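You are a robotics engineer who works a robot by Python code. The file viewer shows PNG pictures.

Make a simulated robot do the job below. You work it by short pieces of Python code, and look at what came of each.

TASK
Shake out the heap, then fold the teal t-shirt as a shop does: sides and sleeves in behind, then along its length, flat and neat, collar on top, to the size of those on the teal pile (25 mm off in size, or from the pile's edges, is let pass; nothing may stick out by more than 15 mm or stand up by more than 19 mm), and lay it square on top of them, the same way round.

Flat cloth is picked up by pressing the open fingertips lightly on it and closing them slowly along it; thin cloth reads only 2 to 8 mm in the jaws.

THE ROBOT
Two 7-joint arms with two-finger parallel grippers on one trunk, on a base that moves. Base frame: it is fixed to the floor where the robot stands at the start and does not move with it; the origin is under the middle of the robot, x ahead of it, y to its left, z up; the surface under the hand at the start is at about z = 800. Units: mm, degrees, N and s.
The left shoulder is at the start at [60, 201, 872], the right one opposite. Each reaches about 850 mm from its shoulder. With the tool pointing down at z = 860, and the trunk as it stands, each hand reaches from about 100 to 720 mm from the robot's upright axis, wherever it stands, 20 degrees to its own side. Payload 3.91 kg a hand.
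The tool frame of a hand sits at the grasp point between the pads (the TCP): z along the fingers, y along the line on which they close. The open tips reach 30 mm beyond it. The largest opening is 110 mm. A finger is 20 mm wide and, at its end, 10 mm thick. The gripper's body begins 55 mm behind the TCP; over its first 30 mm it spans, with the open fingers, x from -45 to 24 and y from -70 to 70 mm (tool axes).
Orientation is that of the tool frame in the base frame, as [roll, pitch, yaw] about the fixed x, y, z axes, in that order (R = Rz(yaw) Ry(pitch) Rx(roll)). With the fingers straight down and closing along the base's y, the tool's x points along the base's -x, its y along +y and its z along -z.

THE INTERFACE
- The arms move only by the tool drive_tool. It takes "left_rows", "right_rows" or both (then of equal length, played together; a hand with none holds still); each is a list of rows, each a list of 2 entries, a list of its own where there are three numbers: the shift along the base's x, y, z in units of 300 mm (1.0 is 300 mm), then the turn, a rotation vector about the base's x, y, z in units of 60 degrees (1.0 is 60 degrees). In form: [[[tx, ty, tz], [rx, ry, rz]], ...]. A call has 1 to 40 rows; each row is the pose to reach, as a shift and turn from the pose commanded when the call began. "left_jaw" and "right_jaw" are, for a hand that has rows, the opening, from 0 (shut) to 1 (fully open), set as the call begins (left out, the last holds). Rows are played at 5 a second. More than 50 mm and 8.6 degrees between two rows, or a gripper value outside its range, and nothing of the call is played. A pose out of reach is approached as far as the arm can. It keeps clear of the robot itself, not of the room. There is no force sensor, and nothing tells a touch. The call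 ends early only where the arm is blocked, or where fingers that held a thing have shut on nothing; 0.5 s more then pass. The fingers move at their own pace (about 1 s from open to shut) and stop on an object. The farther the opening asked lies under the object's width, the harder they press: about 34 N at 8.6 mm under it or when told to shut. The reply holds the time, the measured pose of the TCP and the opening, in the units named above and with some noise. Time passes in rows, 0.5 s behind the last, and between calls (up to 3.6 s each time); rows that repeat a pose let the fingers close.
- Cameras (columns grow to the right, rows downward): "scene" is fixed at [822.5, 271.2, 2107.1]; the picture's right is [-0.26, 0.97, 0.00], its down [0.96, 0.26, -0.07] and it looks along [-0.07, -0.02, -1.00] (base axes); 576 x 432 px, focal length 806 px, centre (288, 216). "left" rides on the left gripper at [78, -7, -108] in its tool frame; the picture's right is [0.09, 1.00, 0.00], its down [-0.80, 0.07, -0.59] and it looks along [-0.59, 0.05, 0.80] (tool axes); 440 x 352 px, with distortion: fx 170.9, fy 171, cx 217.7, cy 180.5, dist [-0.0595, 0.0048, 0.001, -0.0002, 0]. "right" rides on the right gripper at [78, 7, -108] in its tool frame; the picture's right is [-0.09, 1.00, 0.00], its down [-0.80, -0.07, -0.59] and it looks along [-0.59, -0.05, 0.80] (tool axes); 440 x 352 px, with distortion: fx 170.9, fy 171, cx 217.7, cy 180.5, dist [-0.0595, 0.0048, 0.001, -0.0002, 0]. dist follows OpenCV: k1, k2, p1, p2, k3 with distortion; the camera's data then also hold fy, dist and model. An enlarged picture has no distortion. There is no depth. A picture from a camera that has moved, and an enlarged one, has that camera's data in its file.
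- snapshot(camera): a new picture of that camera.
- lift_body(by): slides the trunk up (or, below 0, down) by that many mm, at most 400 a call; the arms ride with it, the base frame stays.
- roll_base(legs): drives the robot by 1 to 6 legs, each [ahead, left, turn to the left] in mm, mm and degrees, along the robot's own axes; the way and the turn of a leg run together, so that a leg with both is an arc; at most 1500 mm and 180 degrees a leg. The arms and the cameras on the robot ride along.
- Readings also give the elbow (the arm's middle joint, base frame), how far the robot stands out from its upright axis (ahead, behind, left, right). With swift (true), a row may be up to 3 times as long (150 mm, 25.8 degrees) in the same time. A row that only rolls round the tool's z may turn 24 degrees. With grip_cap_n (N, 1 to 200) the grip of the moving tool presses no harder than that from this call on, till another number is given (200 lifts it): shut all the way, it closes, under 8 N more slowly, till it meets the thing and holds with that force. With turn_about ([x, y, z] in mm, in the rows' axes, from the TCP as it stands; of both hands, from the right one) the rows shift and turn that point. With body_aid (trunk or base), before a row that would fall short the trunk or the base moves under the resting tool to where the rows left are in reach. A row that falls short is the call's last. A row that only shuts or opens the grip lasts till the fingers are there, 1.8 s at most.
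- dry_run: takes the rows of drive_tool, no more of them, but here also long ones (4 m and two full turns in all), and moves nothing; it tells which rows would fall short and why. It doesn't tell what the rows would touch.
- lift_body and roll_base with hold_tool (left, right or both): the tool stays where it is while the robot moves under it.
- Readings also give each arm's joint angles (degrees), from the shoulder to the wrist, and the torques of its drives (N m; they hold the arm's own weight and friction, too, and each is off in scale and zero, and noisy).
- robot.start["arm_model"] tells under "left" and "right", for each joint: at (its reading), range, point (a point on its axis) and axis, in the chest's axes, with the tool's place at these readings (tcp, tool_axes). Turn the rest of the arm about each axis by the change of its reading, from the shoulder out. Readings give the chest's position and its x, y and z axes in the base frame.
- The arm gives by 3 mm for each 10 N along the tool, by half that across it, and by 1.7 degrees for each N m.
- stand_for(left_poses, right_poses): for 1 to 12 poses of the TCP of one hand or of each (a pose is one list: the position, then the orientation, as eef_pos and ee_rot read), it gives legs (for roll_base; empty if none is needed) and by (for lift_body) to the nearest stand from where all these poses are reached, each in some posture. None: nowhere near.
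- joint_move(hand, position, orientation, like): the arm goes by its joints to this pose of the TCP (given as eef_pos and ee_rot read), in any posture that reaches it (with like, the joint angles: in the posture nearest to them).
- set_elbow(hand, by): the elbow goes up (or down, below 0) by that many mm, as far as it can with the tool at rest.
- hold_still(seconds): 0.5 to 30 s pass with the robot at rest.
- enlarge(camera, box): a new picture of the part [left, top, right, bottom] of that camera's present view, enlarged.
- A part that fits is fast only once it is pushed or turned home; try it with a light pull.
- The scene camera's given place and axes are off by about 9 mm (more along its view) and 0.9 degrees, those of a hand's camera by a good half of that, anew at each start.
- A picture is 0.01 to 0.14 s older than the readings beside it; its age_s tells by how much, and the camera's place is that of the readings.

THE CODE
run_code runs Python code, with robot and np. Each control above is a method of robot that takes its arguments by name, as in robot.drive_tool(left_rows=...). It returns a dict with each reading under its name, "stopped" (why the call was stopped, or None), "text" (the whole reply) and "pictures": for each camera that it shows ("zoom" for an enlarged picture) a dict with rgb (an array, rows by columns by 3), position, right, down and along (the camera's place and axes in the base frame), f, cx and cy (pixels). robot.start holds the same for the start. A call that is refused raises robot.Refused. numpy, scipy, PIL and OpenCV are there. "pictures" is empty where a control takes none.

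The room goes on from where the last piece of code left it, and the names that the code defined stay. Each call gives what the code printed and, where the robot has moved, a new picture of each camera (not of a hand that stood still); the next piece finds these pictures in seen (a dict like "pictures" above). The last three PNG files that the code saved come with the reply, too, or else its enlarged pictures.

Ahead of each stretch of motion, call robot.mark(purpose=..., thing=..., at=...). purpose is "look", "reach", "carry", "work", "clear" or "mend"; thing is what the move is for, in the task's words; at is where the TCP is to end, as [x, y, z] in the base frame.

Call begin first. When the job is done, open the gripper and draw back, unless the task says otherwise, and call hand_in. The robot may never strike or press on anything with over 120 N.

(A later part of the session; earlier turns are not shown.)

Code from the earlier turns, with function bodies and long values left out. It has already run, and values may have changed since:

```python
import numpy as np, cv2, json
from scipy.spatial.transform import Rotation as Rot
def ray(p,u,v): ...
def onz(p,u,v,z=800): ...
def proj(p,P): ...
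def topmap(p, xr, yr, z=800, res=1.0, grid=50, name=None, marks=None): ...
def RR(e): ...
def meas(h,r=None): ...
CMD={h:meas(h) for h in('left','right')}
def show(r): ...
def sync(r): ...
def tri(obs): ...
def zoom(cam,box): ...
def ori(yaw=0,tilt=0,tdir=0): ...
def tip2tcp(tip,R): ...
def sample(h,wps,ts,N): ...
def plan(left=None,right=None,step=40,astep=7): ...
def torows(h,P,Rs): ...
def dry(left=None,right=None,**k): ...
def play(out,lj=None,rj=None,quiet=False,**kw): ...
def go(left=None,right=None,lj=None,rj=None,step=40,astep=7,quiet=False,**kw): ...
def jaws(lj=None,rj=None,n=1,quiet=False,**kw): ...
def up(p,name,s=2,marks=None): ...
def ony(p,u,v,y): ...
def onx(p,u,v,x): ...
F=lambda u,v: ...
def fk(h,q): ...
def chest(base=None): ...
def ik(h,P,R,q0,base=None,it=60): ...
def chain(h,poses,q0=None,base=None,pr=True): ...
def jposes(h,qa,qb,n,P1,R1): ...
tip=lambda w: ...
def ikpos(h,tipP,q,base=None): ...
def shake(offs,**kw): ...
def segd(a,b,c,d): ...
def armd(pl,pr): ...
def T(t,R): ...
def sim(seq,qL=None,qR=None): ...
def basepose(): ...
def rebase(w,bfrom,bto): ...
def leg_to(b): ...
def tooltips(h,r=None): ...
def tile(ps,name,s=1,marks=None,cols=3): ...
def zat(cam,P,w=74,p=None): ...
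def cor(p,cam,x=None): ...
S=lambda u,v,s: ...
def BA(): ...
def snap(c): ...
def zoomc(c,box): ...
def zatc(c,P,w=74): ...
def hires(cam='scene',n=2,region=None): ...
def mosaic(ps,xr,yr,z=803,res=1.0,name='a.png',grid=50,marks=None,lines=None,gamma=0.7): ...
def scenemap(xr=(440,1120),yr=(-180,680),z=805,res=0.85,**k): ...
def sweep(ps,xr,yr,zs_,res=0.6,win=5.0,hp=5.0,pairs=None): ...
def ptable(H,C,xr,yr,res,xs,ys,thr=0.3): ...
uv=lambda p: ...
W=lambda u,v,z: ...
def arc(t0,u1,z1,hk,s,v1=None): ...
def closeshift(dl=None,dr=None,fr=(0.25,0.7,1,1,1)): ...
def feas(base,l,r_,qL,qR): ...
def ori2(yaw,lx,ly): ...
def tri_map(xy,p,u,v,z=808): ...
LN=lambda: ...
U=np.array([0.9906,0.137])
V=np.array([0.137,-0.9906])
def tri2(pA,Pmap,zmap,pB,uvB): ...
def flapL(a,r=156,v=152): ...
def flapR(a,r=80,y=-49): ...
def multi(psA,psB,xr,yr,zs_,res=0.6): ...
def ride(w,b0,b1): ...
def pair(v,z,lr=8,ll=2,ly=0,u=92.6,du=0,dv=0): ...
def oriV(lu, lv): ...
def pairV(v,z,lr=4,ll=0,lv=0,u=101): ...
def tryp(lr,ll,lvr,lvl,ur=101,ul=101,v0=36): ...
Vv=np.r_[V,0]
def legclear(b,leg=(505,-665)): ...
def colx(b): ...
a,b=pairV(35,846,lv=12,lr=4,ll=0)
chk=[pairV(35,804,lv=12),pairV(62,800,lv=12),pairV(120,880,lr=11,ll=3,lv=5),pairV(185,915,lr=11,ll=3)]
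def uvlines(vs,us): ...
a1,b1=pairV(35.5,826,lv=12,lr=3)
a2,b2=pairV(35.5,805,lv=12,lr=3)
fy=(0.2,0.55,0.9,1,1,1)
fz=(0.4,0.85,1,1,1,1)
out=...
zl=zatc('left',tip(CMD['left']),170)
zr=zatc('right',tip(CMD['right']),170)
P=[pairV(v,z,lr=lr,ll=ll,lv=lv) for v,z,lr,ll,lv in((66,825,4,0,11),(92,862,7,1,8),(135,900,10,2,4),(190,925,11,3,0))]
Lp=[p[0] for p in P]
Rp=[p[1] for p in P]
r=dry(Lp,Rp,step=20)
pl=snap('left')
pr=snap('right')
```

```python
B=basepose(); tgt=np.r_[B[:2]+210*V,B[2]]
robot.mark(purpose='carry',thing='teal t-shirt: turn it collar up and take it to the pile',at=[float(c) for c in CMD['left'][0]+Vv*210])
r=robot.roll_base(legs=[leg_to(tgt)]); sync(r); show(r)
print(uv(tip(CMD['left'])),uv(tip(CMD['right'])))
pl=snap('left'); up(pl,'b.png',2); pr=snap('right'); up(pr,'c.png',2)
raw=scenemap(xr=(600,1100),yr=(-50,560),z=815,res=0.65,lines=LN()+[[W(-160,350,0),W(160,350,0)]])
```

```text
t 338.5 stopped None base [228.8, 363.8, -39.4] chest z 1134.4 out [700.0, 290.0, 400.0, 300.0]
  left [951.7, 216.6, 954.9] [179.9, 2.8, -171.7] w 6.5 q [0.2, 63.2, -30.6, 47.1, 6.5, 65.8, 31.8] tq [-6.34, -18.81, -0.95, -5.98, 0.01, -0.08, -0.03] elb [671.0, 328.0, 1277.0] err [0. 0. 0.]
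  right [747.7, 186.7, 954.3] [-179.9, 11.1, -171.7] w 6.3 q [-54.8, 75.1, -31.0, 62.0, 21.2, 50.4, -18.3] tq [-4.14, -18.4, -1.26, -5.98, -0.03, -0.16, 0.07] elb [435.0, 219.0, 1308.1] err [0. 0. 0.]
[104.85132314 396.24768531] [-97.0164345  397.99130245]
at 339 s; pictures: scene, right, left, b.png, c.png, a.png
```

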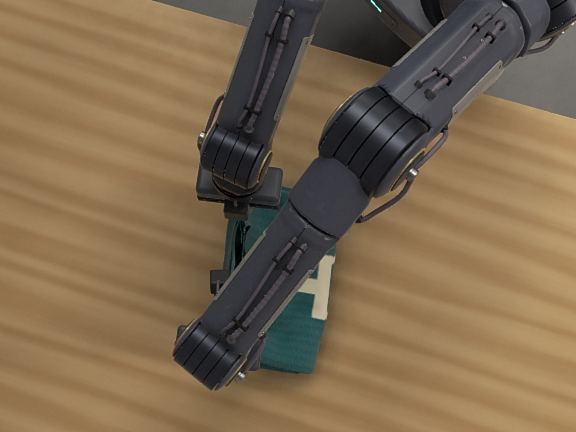

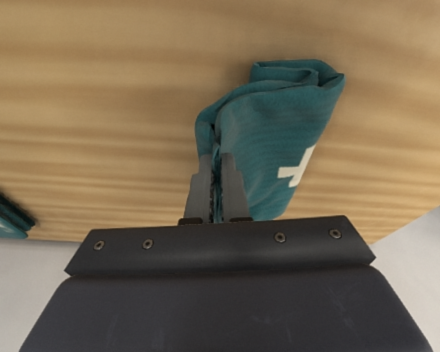

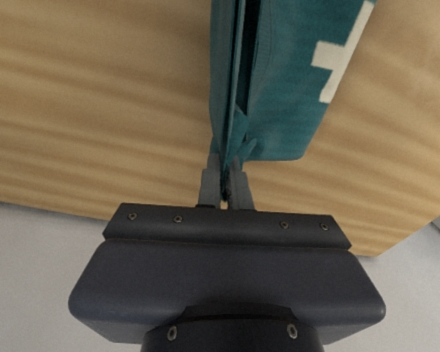

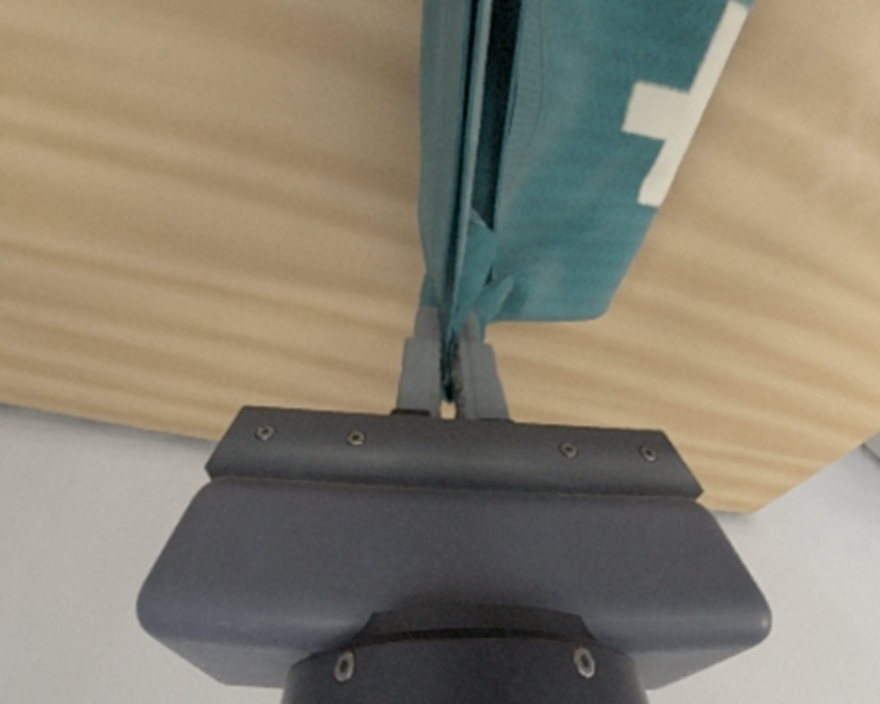

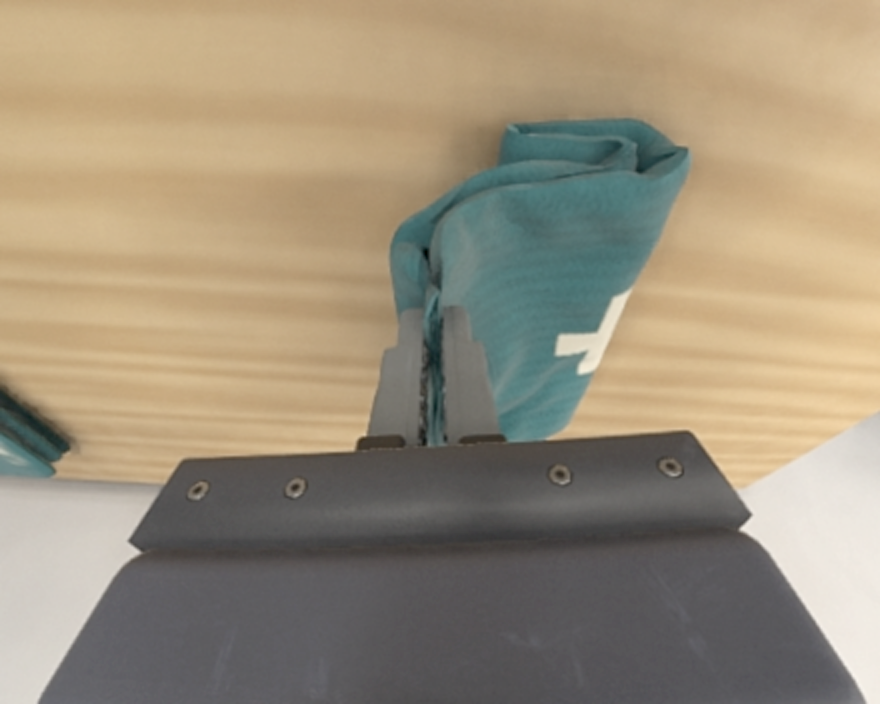

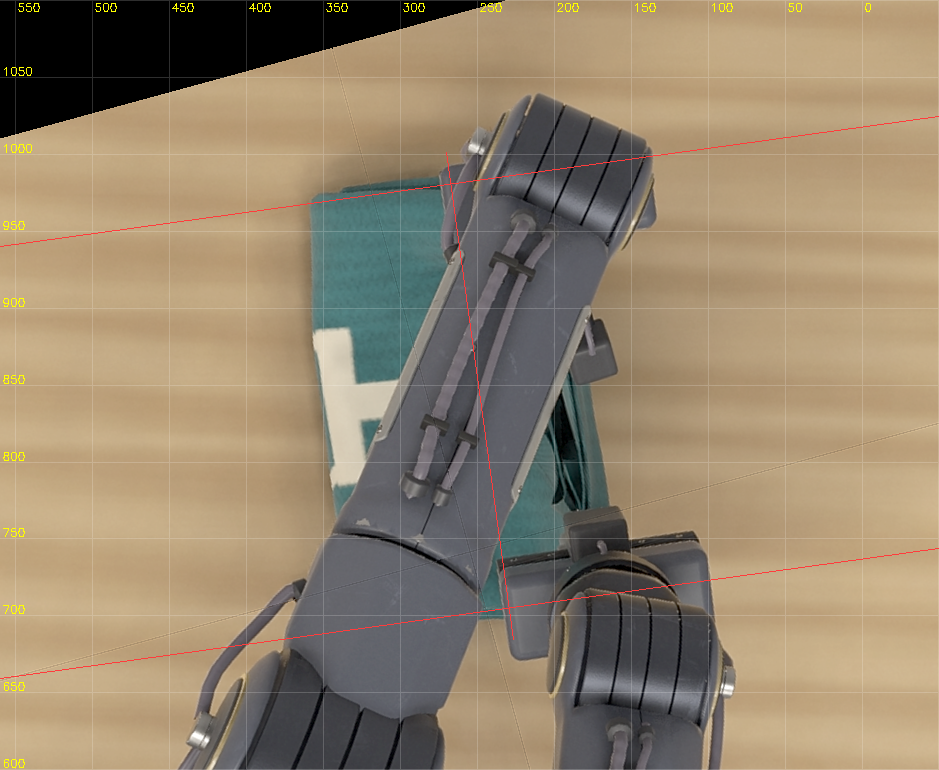

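```python
B=basepose(); tgt=np.r_[B[:2]+250*V,-39.8]
robot.mark(purpose='carry',thing='teal t-shirt: turn it collar up and take it to the pile',at=[float(c) for c in CMD['left'][0]+Vv*250])
r=robot.roll_base(legs=[leg_to(tgt)]); sync(r); show(r)
print(uv(tip(CMD['left'])),uv(tip(CMD['right'])))
pl=snap('left'); up(pl,'b.png',2); pr=snap('right'); up(pr,'c.png',2)
raw=scenemap(xr=(650,1120),yr=(-150,400),z=815,res=0.6,lines=LN()+[[W(-160,350,0),W(160,350,0)]])
```

```text
t 340.8 stopped None base [265.5, 109.8, -39.6] chest z 1134.4 out [710.0, 290.0, 400.0, 300.0]
  left [987.2, -36.1, 954.5] [179.9, 2.7, -171.9] w 6.5 q [0.2, 63.3, -30.6, 47.1, 6.5, 65.8, 31.8] tq [-6.42, -19.15, -0.87, -5.7, -0.03, -0.1, -0.02] elb [707.0, 77.0, 1277.0] err [0. 0. 0.]
  right [783.1, -65.4, 954.0] [-179.9, 11.0, -171.8] w 6.3 q [-54.8, 75.1, -31.1, 62.0, 21.2, 50.4, -18.3] tq [-4.34, -18.15, -1.24, -6.0, -0.02, -0.18, 0.06] elb [470.0, -32.0, 1308.0] err [0. 0. 0.]
[105.34563443 651.44112611] [-96.53830945 652.58173588]
at 341 s; pictures: scene, right, left, b.png, c.png, a.png
```

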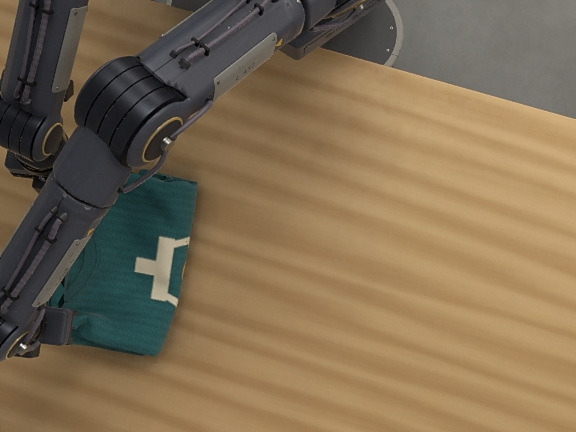

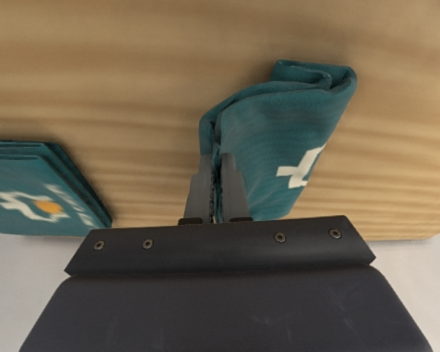

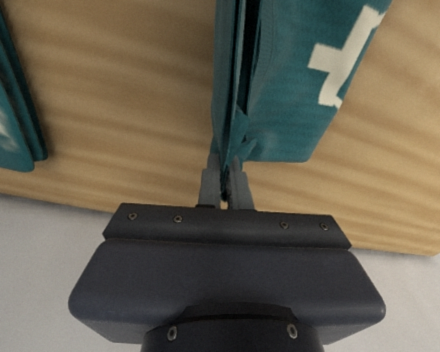

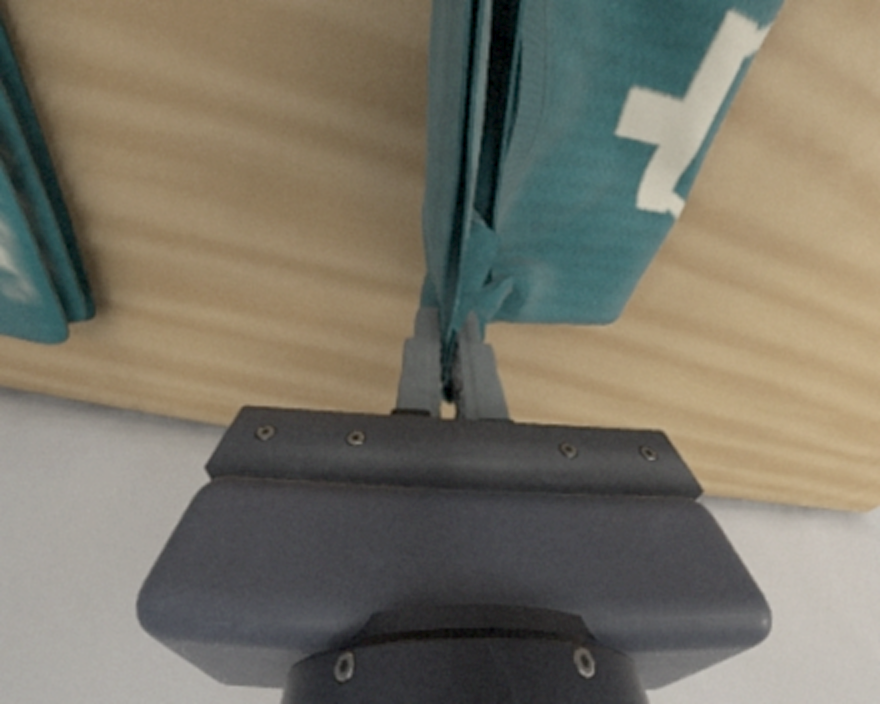

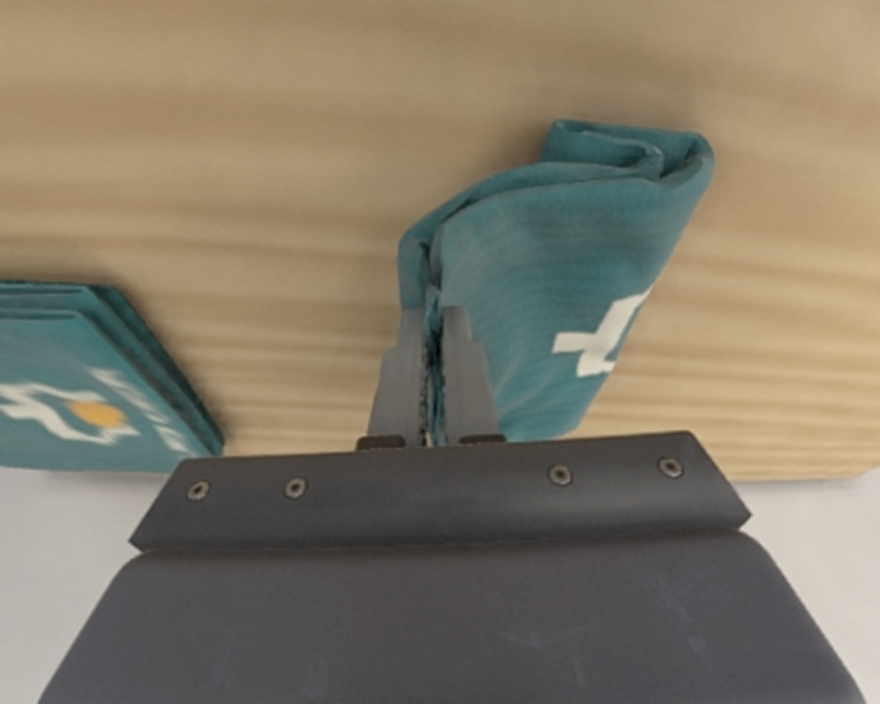

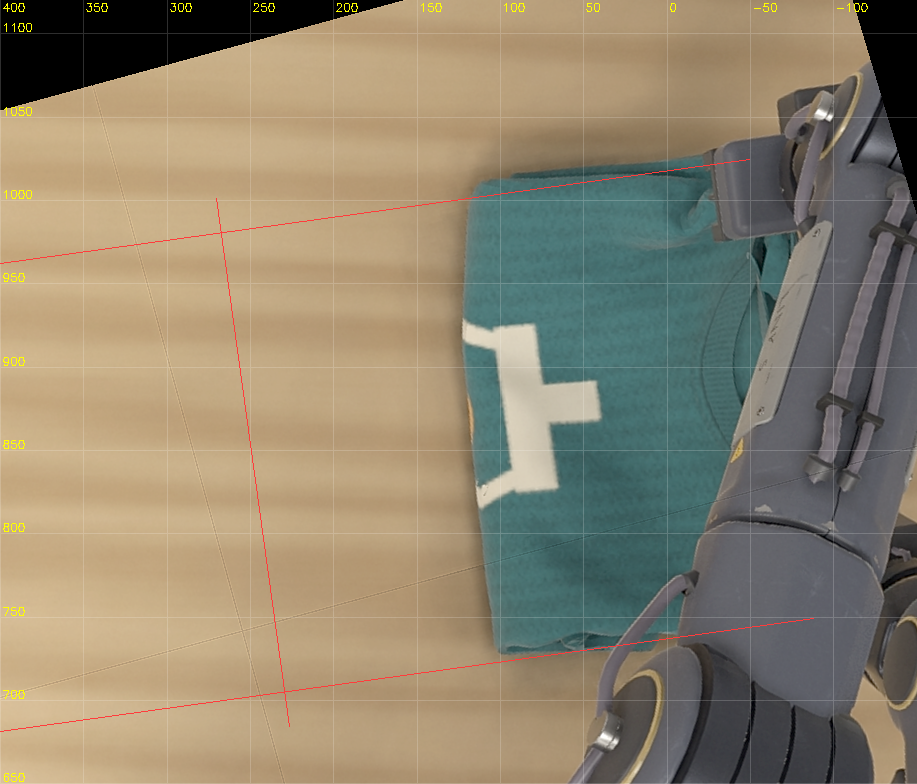

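```python
P=[pairV(v,z,lr=lr,ll=ll,lv=0,u=101) for v,z,lr,ll in((578,985,11,2),(522,1045,11,1),(498,1086,11,0),(520,1096,11,0),(566,1077,11,1),(635,1005,11,3),(700,938,11,6))]
sh=np.r_[4.4*U,0]
Lp=[(p[0][0]+sh,p[0][1]) for p in P]; Rp=[(p[1][0]+sh,p[1][1]) for p in P]
r=dry(Lp,Rp,step=36)
if 'every row' in r['text']:
    robot.mark(purpose='mend',thing='teal t-shirt: free the tucked tail',at=[float(c) for c in Lp[-1][0]])
    go(Lp,Rp,step=[40,40,34,24,32,38,32])
    pl=snap('left'); up(pl,'b.png',2); pr=snap('right'); up(pr,'c.png',2)
    raw=scenemap(xr=(650,1120),yr=(-150,400),z=815,res=0.6,lines=LN())
```

```text
14 rows: every row is in reach
t 344.1 stopped None base [265.5, 109.9, -39.6] chest z 1134.6 out [740.0, 290.0, 360.0, 300.0]
  left [992.2, -83.9, 967.9] [179.8, 6.1, -172.0] w 6.5 q [-2.2, 67.6, -30.2, 38.1, 4.2, 69.1, 37.4] tq [-7.0, -19.56, -1.03, -6.07, -0.1, -0.2, -0.07] elb [702.0, 55.0, 1260.0] err [-0.   0.5  0.1]
  right [789.7, -112.3, 966.9] [-180.0, 11.0, -171.8] w 6.3 q [-50.0, 73.9, -31.7, 59.1, 20.7, 53.3, -22.3] tq [-4.75, -17.93, -0.9, -6.32, -0.09, -0.25, 0.12] elb [473.0, -60.0, 1308.0] err [ 0.2  0.1 -0.5]
at 344 s; pictures: scene, right, left, b.png, c.png, a.png
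```

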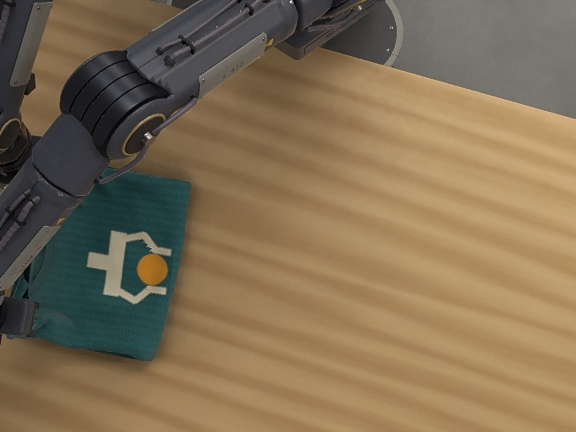

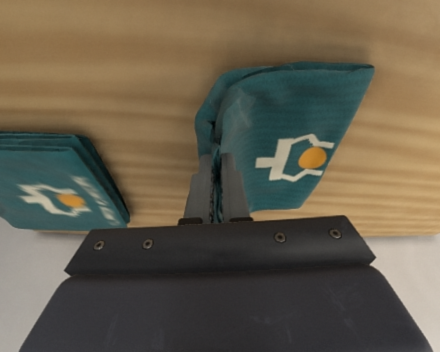

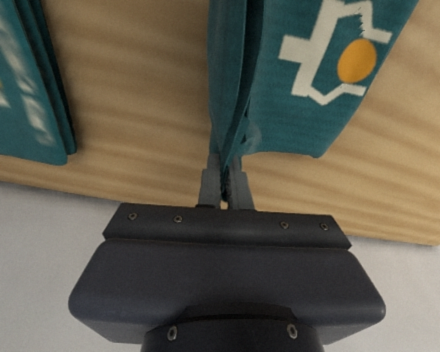

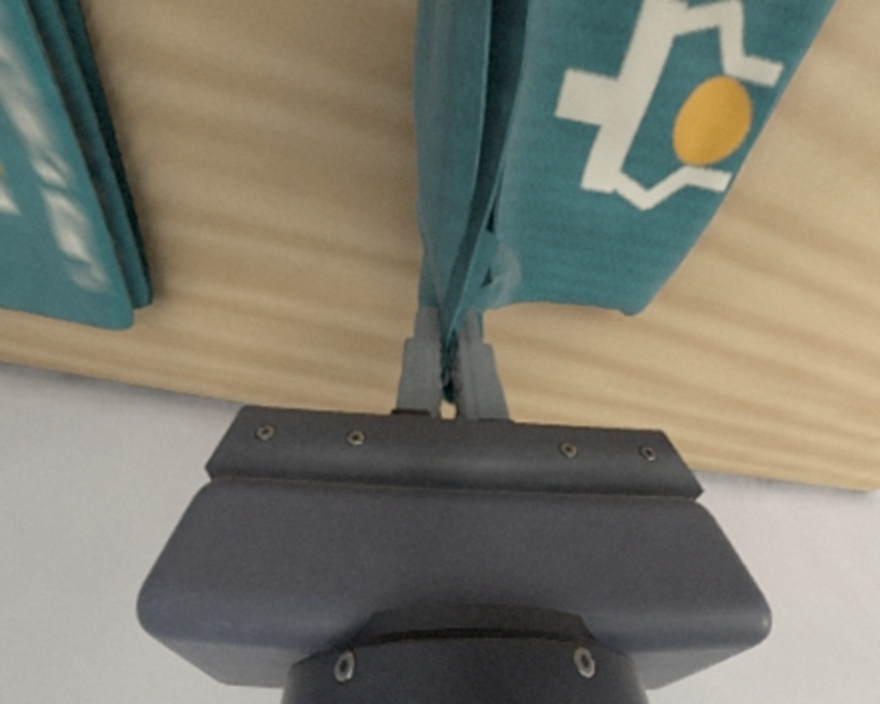

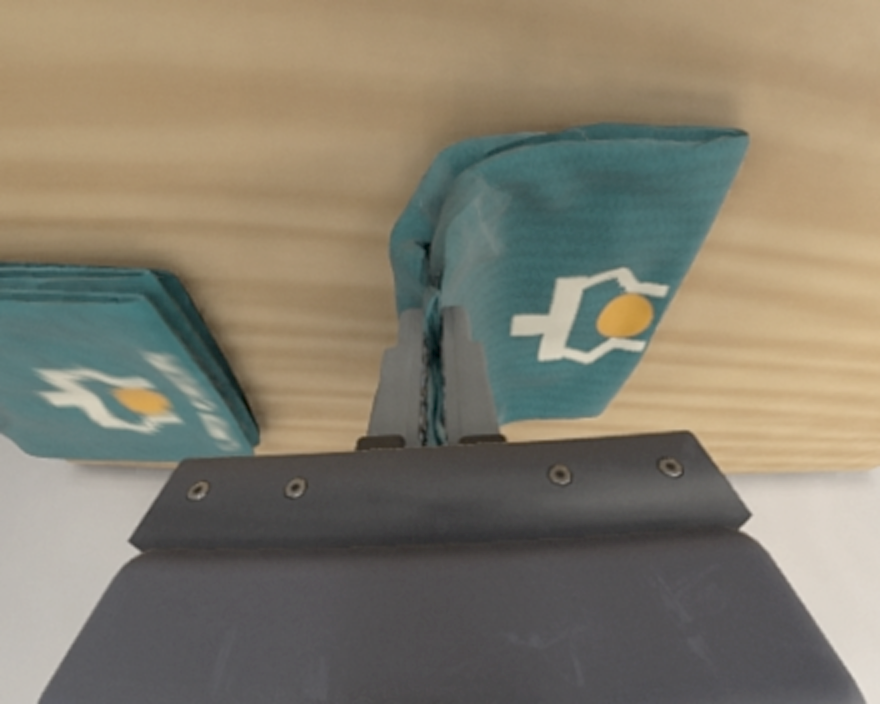

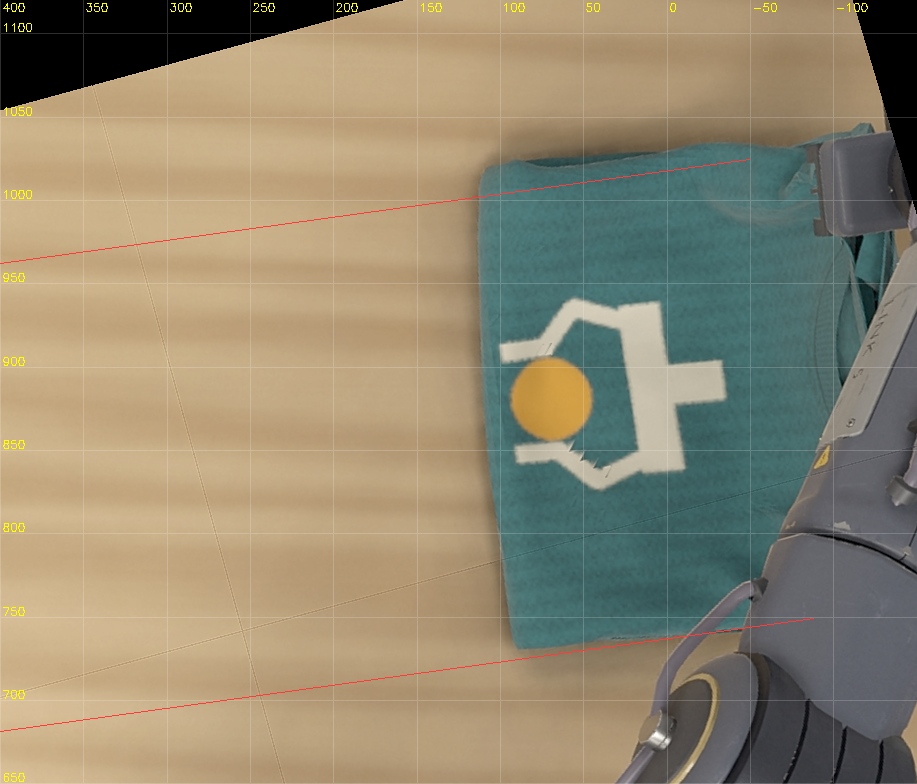

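```python
zp=[zatc('right',(990,-420,844),110),zatc('right',(900,-560,844),60)]
mosaic([pr]+zp[:1],(820,1180),(-700,-260),844,0.45,name='a.png',grid=50)
zpl=zatc('left',(1000,-370,844),150)
mosaic([pl,zpl],(820,1180),(-700,-260),844,0.45,name='b.png',grid=50)
zr=zatc('right',(760,-40,860),170); up(zr,'c.png',2)
```

```text
at 344 s; pictures: a.png, b.png, c.png
```

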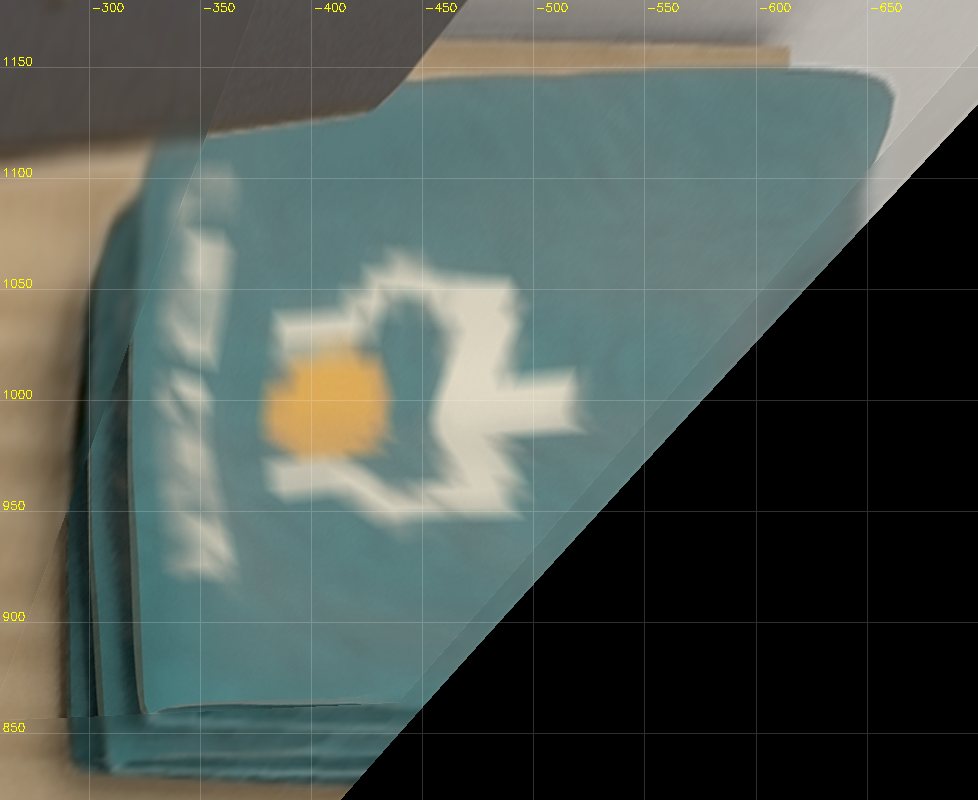

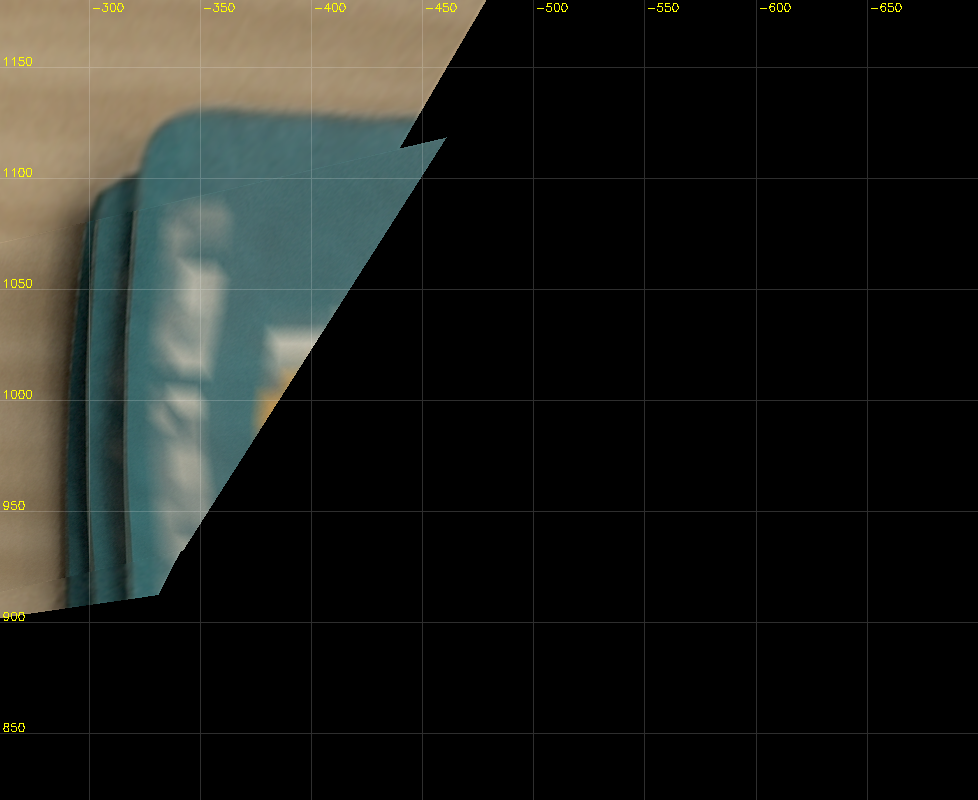

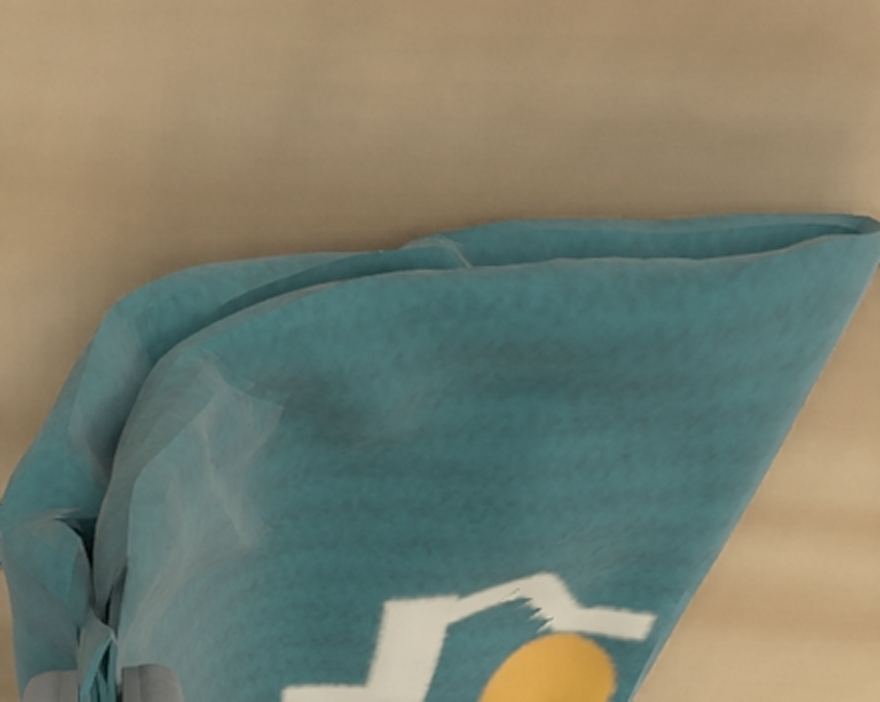

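```python
robot.mark(purpose='carry',thing='teal t-shirt: to the pile',at=[999,-112,922])
keep={h:CMD[h] for h in CMD}
r=robot.roll_base(legs=[leg_to((262,5,-39.6))],hold_tool='both'); sync(r); show(r)
a,b=pairV(728,892,lr=11,ll=4,u=101); sh=np.r_[6*U,0]
a=(a[0]+sh,a[1]); b=(b[0]+sh,b[1])
r=dry([a],[b],step=18); assert 'every row' in r['text']
go([a],[b],step=18)
pl=snap('left'); up(pl,'b.png',2); pr=snap('right'); up(pr,'c.png',2)
raw=scenemap(xr=(650,1120),yr=(-150,400),z=820,res=0.6,lines=LN())
c=(tip(CMD['left'])+tip(CMD['right']))/2; print(c,c[:2]-basepose()[:2])
```

```text
t 347.2 stopped None base [259.8, 4.9, -39.6] chest z 1134.5 out [670.0, 290.0, 450.0, 300.0]
  left [987.7, -84.0, 967.5] [179.9, 6.1, -172.0] w 6.5 q [2.1, 55.9, -30.3, 57.2, 3.1, 58.7, 28.0] tq [-6.45, -17.46, -0.92, -6.15, -0.03, -0.02, 0.0] elb [696.0, 2.0, 1309.0] err [0. 0. 0.]
  right [785.6, -112.5, 966.8] [-179.9, 11.0, -171.8] w 6.3 q [-59.5, 77.6, -30.7, 56.7, 20.6, 54.2, -11.2] tq [-3.25, -19.33, -1.27, -5.94, -0.02, -0.24, 0.04] elb [460.0, -108.0, 1300.0] err [0. 0. 0.]
4 rows: every row is in reach
t 348.7 stopped None base [259.8, 5.1, -39.6] chest z 1134.6 out [700.0, 290.0, 440.0, 300.0]
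  left [998.2, -111.7, 922.0] [-179.9, 4.0, -172.1] w 6.5 q [5.0, 64.8, -28.3, 47.2, 4.8, 61.3, 29.3] tq [-6.61, -19.19, -0.81, -5.56, -0.02, -0.17, -0.08] elb [715.0, -14.0, 1261.0] err [-0.5  0.1  0.1]
  right [795.3, -140.3, 921.3] [-179.9, 11.1, -171.8] w 6.3 q [-54.7, 82.0, -29.4, 54.5, 20.5, 50.7, -13.8] tq [-3.75, -19.12, -0.97, -6.39, -0.08, -0.1, 0.05] elb [479.0, -126.0, 1272.0] err [ 0.3 -0.3 -0.1]
[ 900.6796 -125.3348  892.    ] [ 640.8796 -130.4348]
at 349 s; pictures: scene, right, left, b.png, c.png, a.png
```

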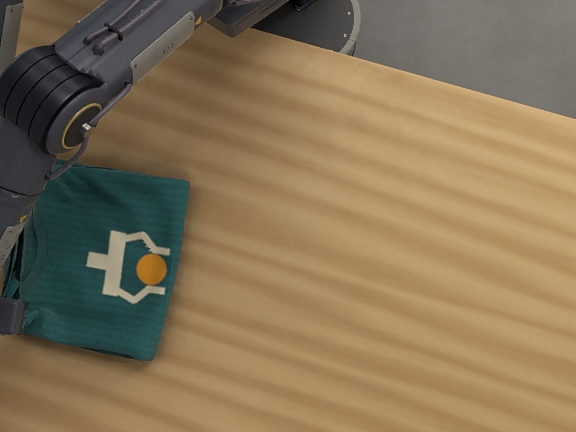

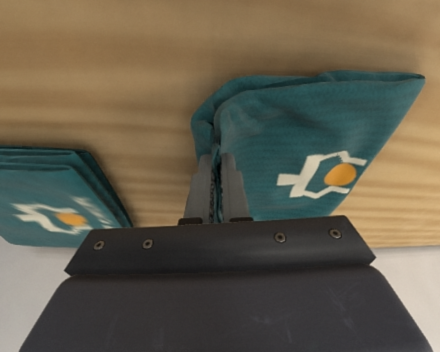

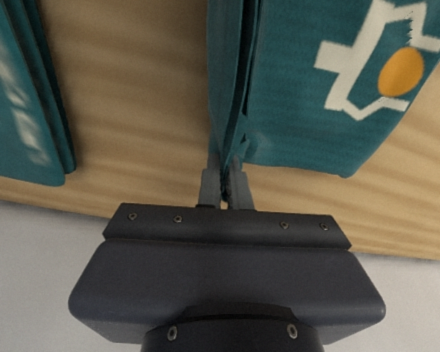

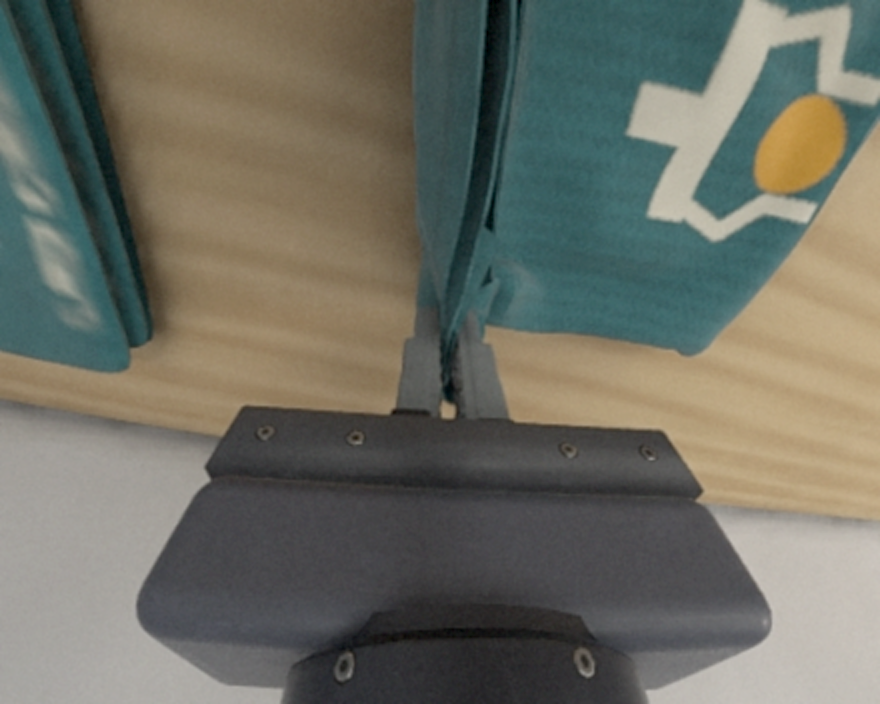

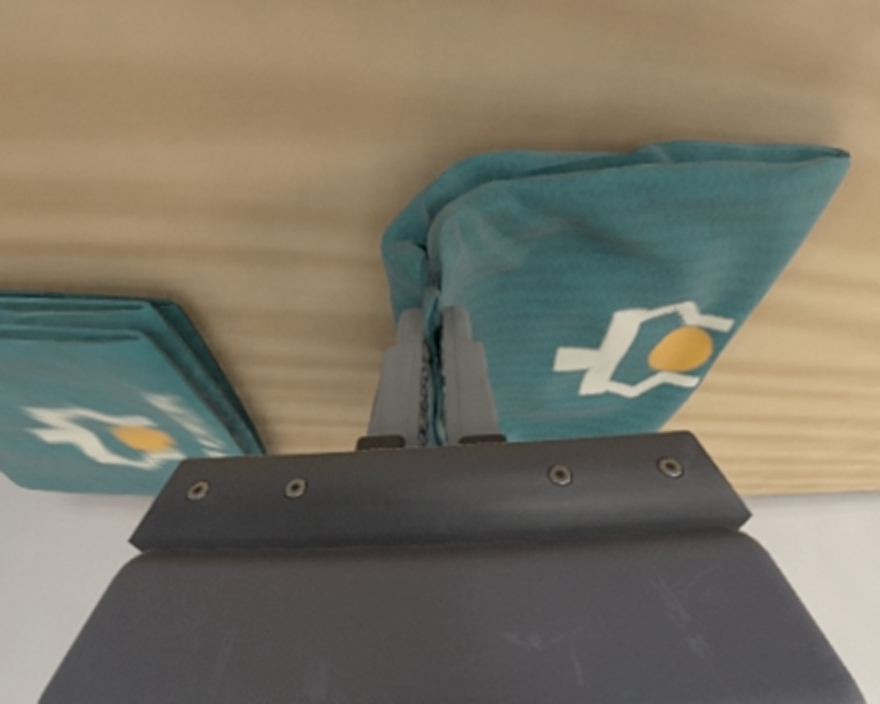

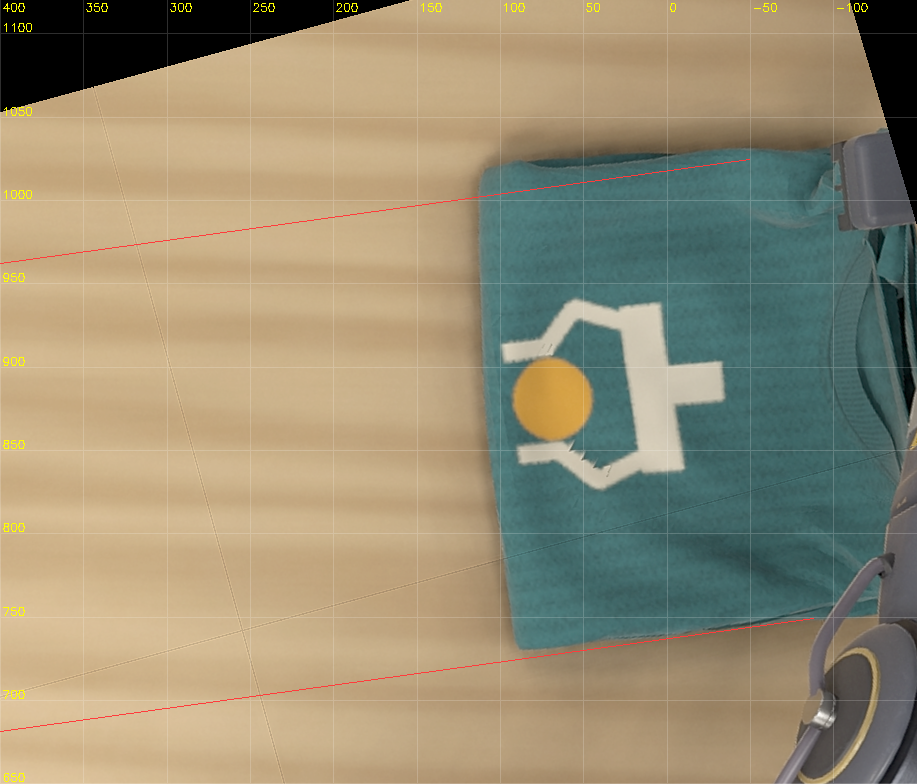

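```python
B=basepose(); rel=c[:2]-B[:2]
def rot2(v,a): a=np.radians(a); return np.array([v[0]*np.cos(a)-v[1]*np.sin(a),v[0]*np.sin(a)+v[1]*np.cos(a)])
def leg(b0,b1):
    th=b1[2]-b0[2]; a=np.radians(b0[2]+th/2); d=np.array(b1[:2])-b0[:2]
    k=1 if abs(th)<1e-3 else np.radians(th/2)/np.sin(np.radians(th/2))
    return [float(k*(d[0]*np.cos(a)+d[1]*np.sin(a))),float(k*(-d[0]*np.sin(a)+d[1]*np.cos(a))),float(th)]
Ba=np.r_[np.array([976,-280])-rot2(rel,-3),B[2]-3]; Bb=np.r_[np.array([999,-420])-rot2(rel,-7.9),B[2]-7.9]
print(Ba,Bb,colx(Ba),colx(Bb))
robot.mark(purpose='carry',thing='teal t-shirt: onto the pile',at=[1100,-420,922])
r=robot.roll_base(legs=[leg(B,Ba),leg(Ba,Bb)]); sync(r); show(r)
pl=snap('left'); up(pl,'b.png',2); pr=snap('right'); up(pr,'c.png',2)
print(tip(CMD['left']),tip(CMD['right']))
mosaic([pl,pr],(800,1200),(-720,-100),846,0.6,name='a.png',grid=50)
```

```text
[ 342.8251332  -116.20290966  -42.6       ] [ 382.13024328 -202.71769058  -47.5       ] 380.3073059221419 426.7429426878851
t 351.7 stopped None base [380.0, -204.9, -47.4] chest z 1134.5 out [700.0, 290.0, 430.0, 300.0]
  left [1098.1, -425.0, 921.2] [-180.0, 4.0, 179.9] w 6.5 q [5.0, 65.0, -28.4, 46.9, 4.8, 61.5, 29.4] tq [-6.78, -19.56, -0.66, -5.61, 0.05, -0.2, -0.04] elb [832.0, -289.0, 1260.0] err [0. 0. 0.]
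  right [892.7, -424.4, 921.2] [179.9, 11.1, 179.7] w 6.4 q [-54.7, 82.0, -29.4, 54.6, 20.6, 50.7, -13.5] tq [-4.55, -19.56, -1.27, -5.72, -0.02, -0.21, 0.03] elb [581.0, -366.0, 1273.0] err [0. 0. 0.]
[1100.19269102 -425.00365244  891.27307849] [ 898.47584518 -424.37788196  891.76126492]
at 352 s; pictures: scene, right, left, b.png, c.png, a.png
```

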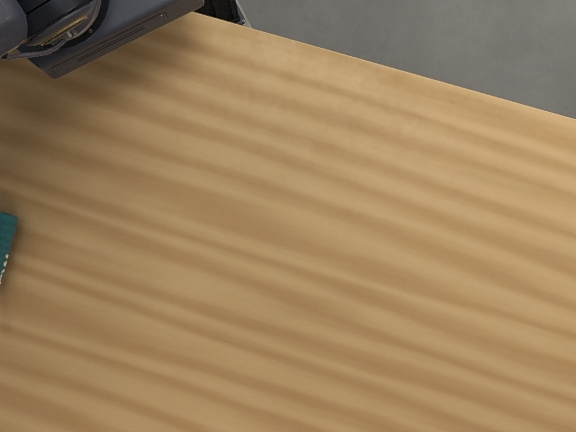

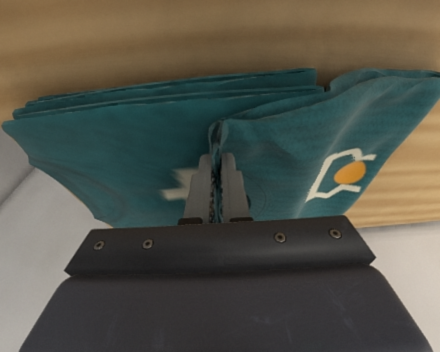

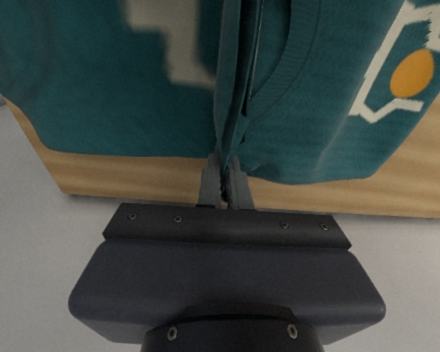

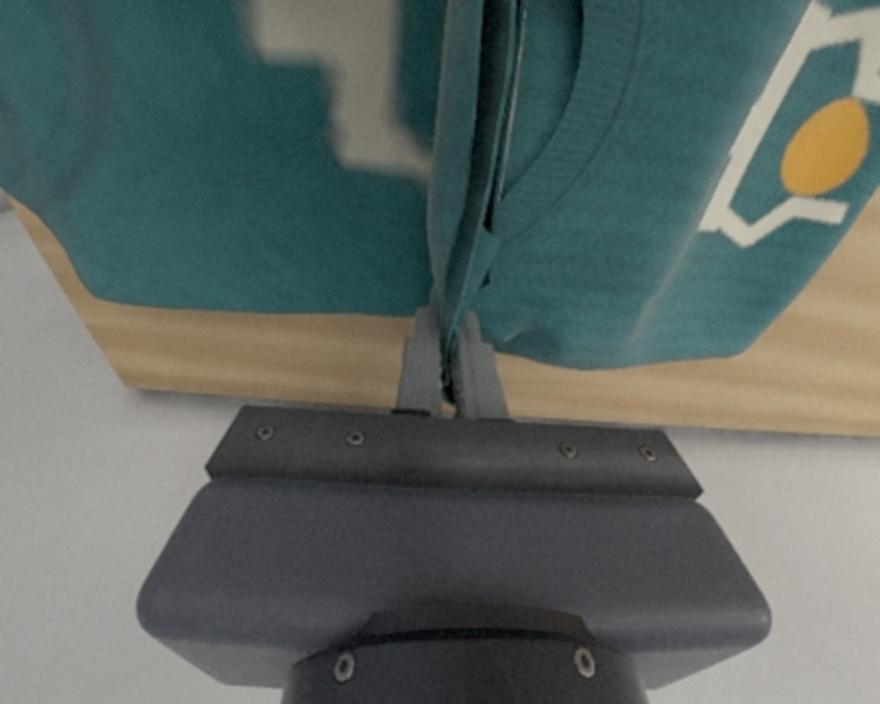

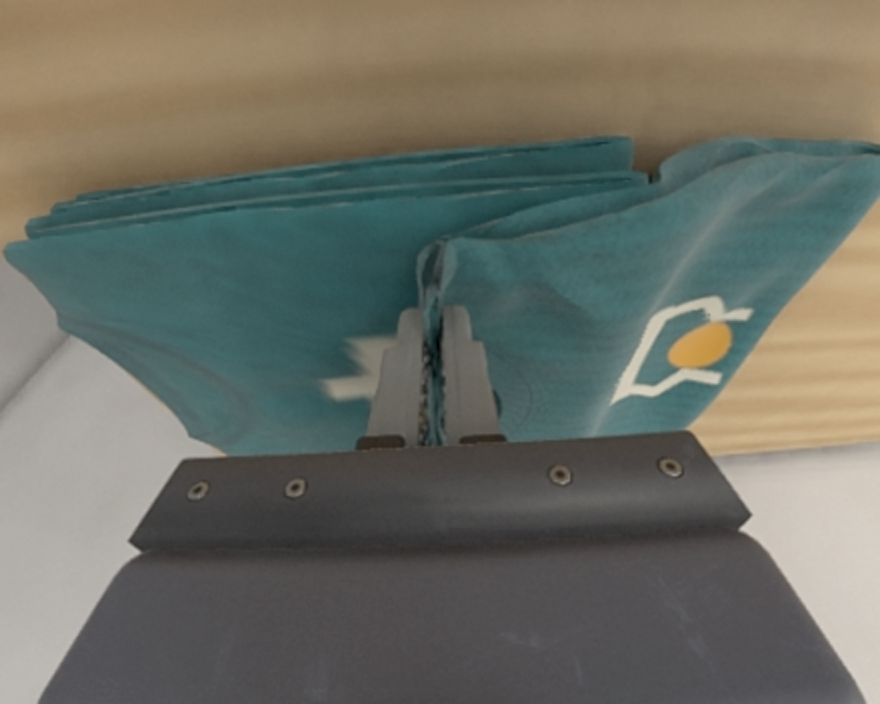

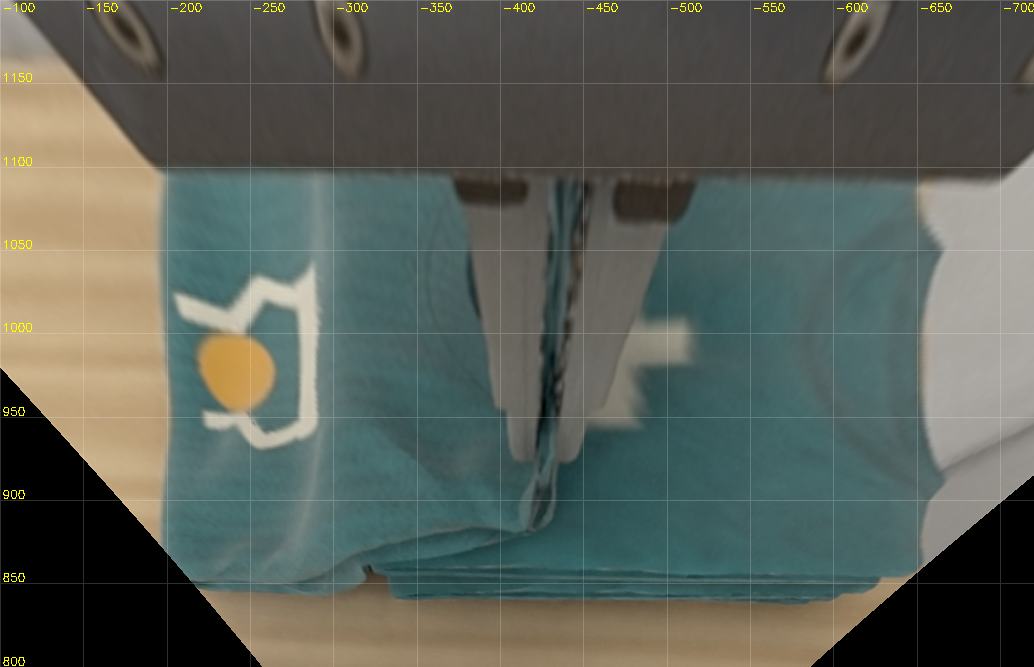

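```python
pr_mid,pl_mid=pr,pl
z1=zatc('right',(880,-620,843),110); z2=zatc('right',(1040,-620,843),100); z3=zatc('left',(1110,-600,843),130); z4=zatc('right',(862,-340,835),120)
mosaic([pr,z1,z2],(820,1120),(-700,-400),843,0.35,name='a.png',grid=25)
mosaic([pl,z3],(980,1200),(-700,-250),843,0.45,name='b.png',grid=25)
up(z4,'c.png',2)
print(pr['position'],pl['position'])
```

```text
[ 795.56184137 -417.10907296 1003.67452437] [1005.91486308 -436.476327   1028.37893944]
at 352 s; pictures: a.png, b.png, c.png
```

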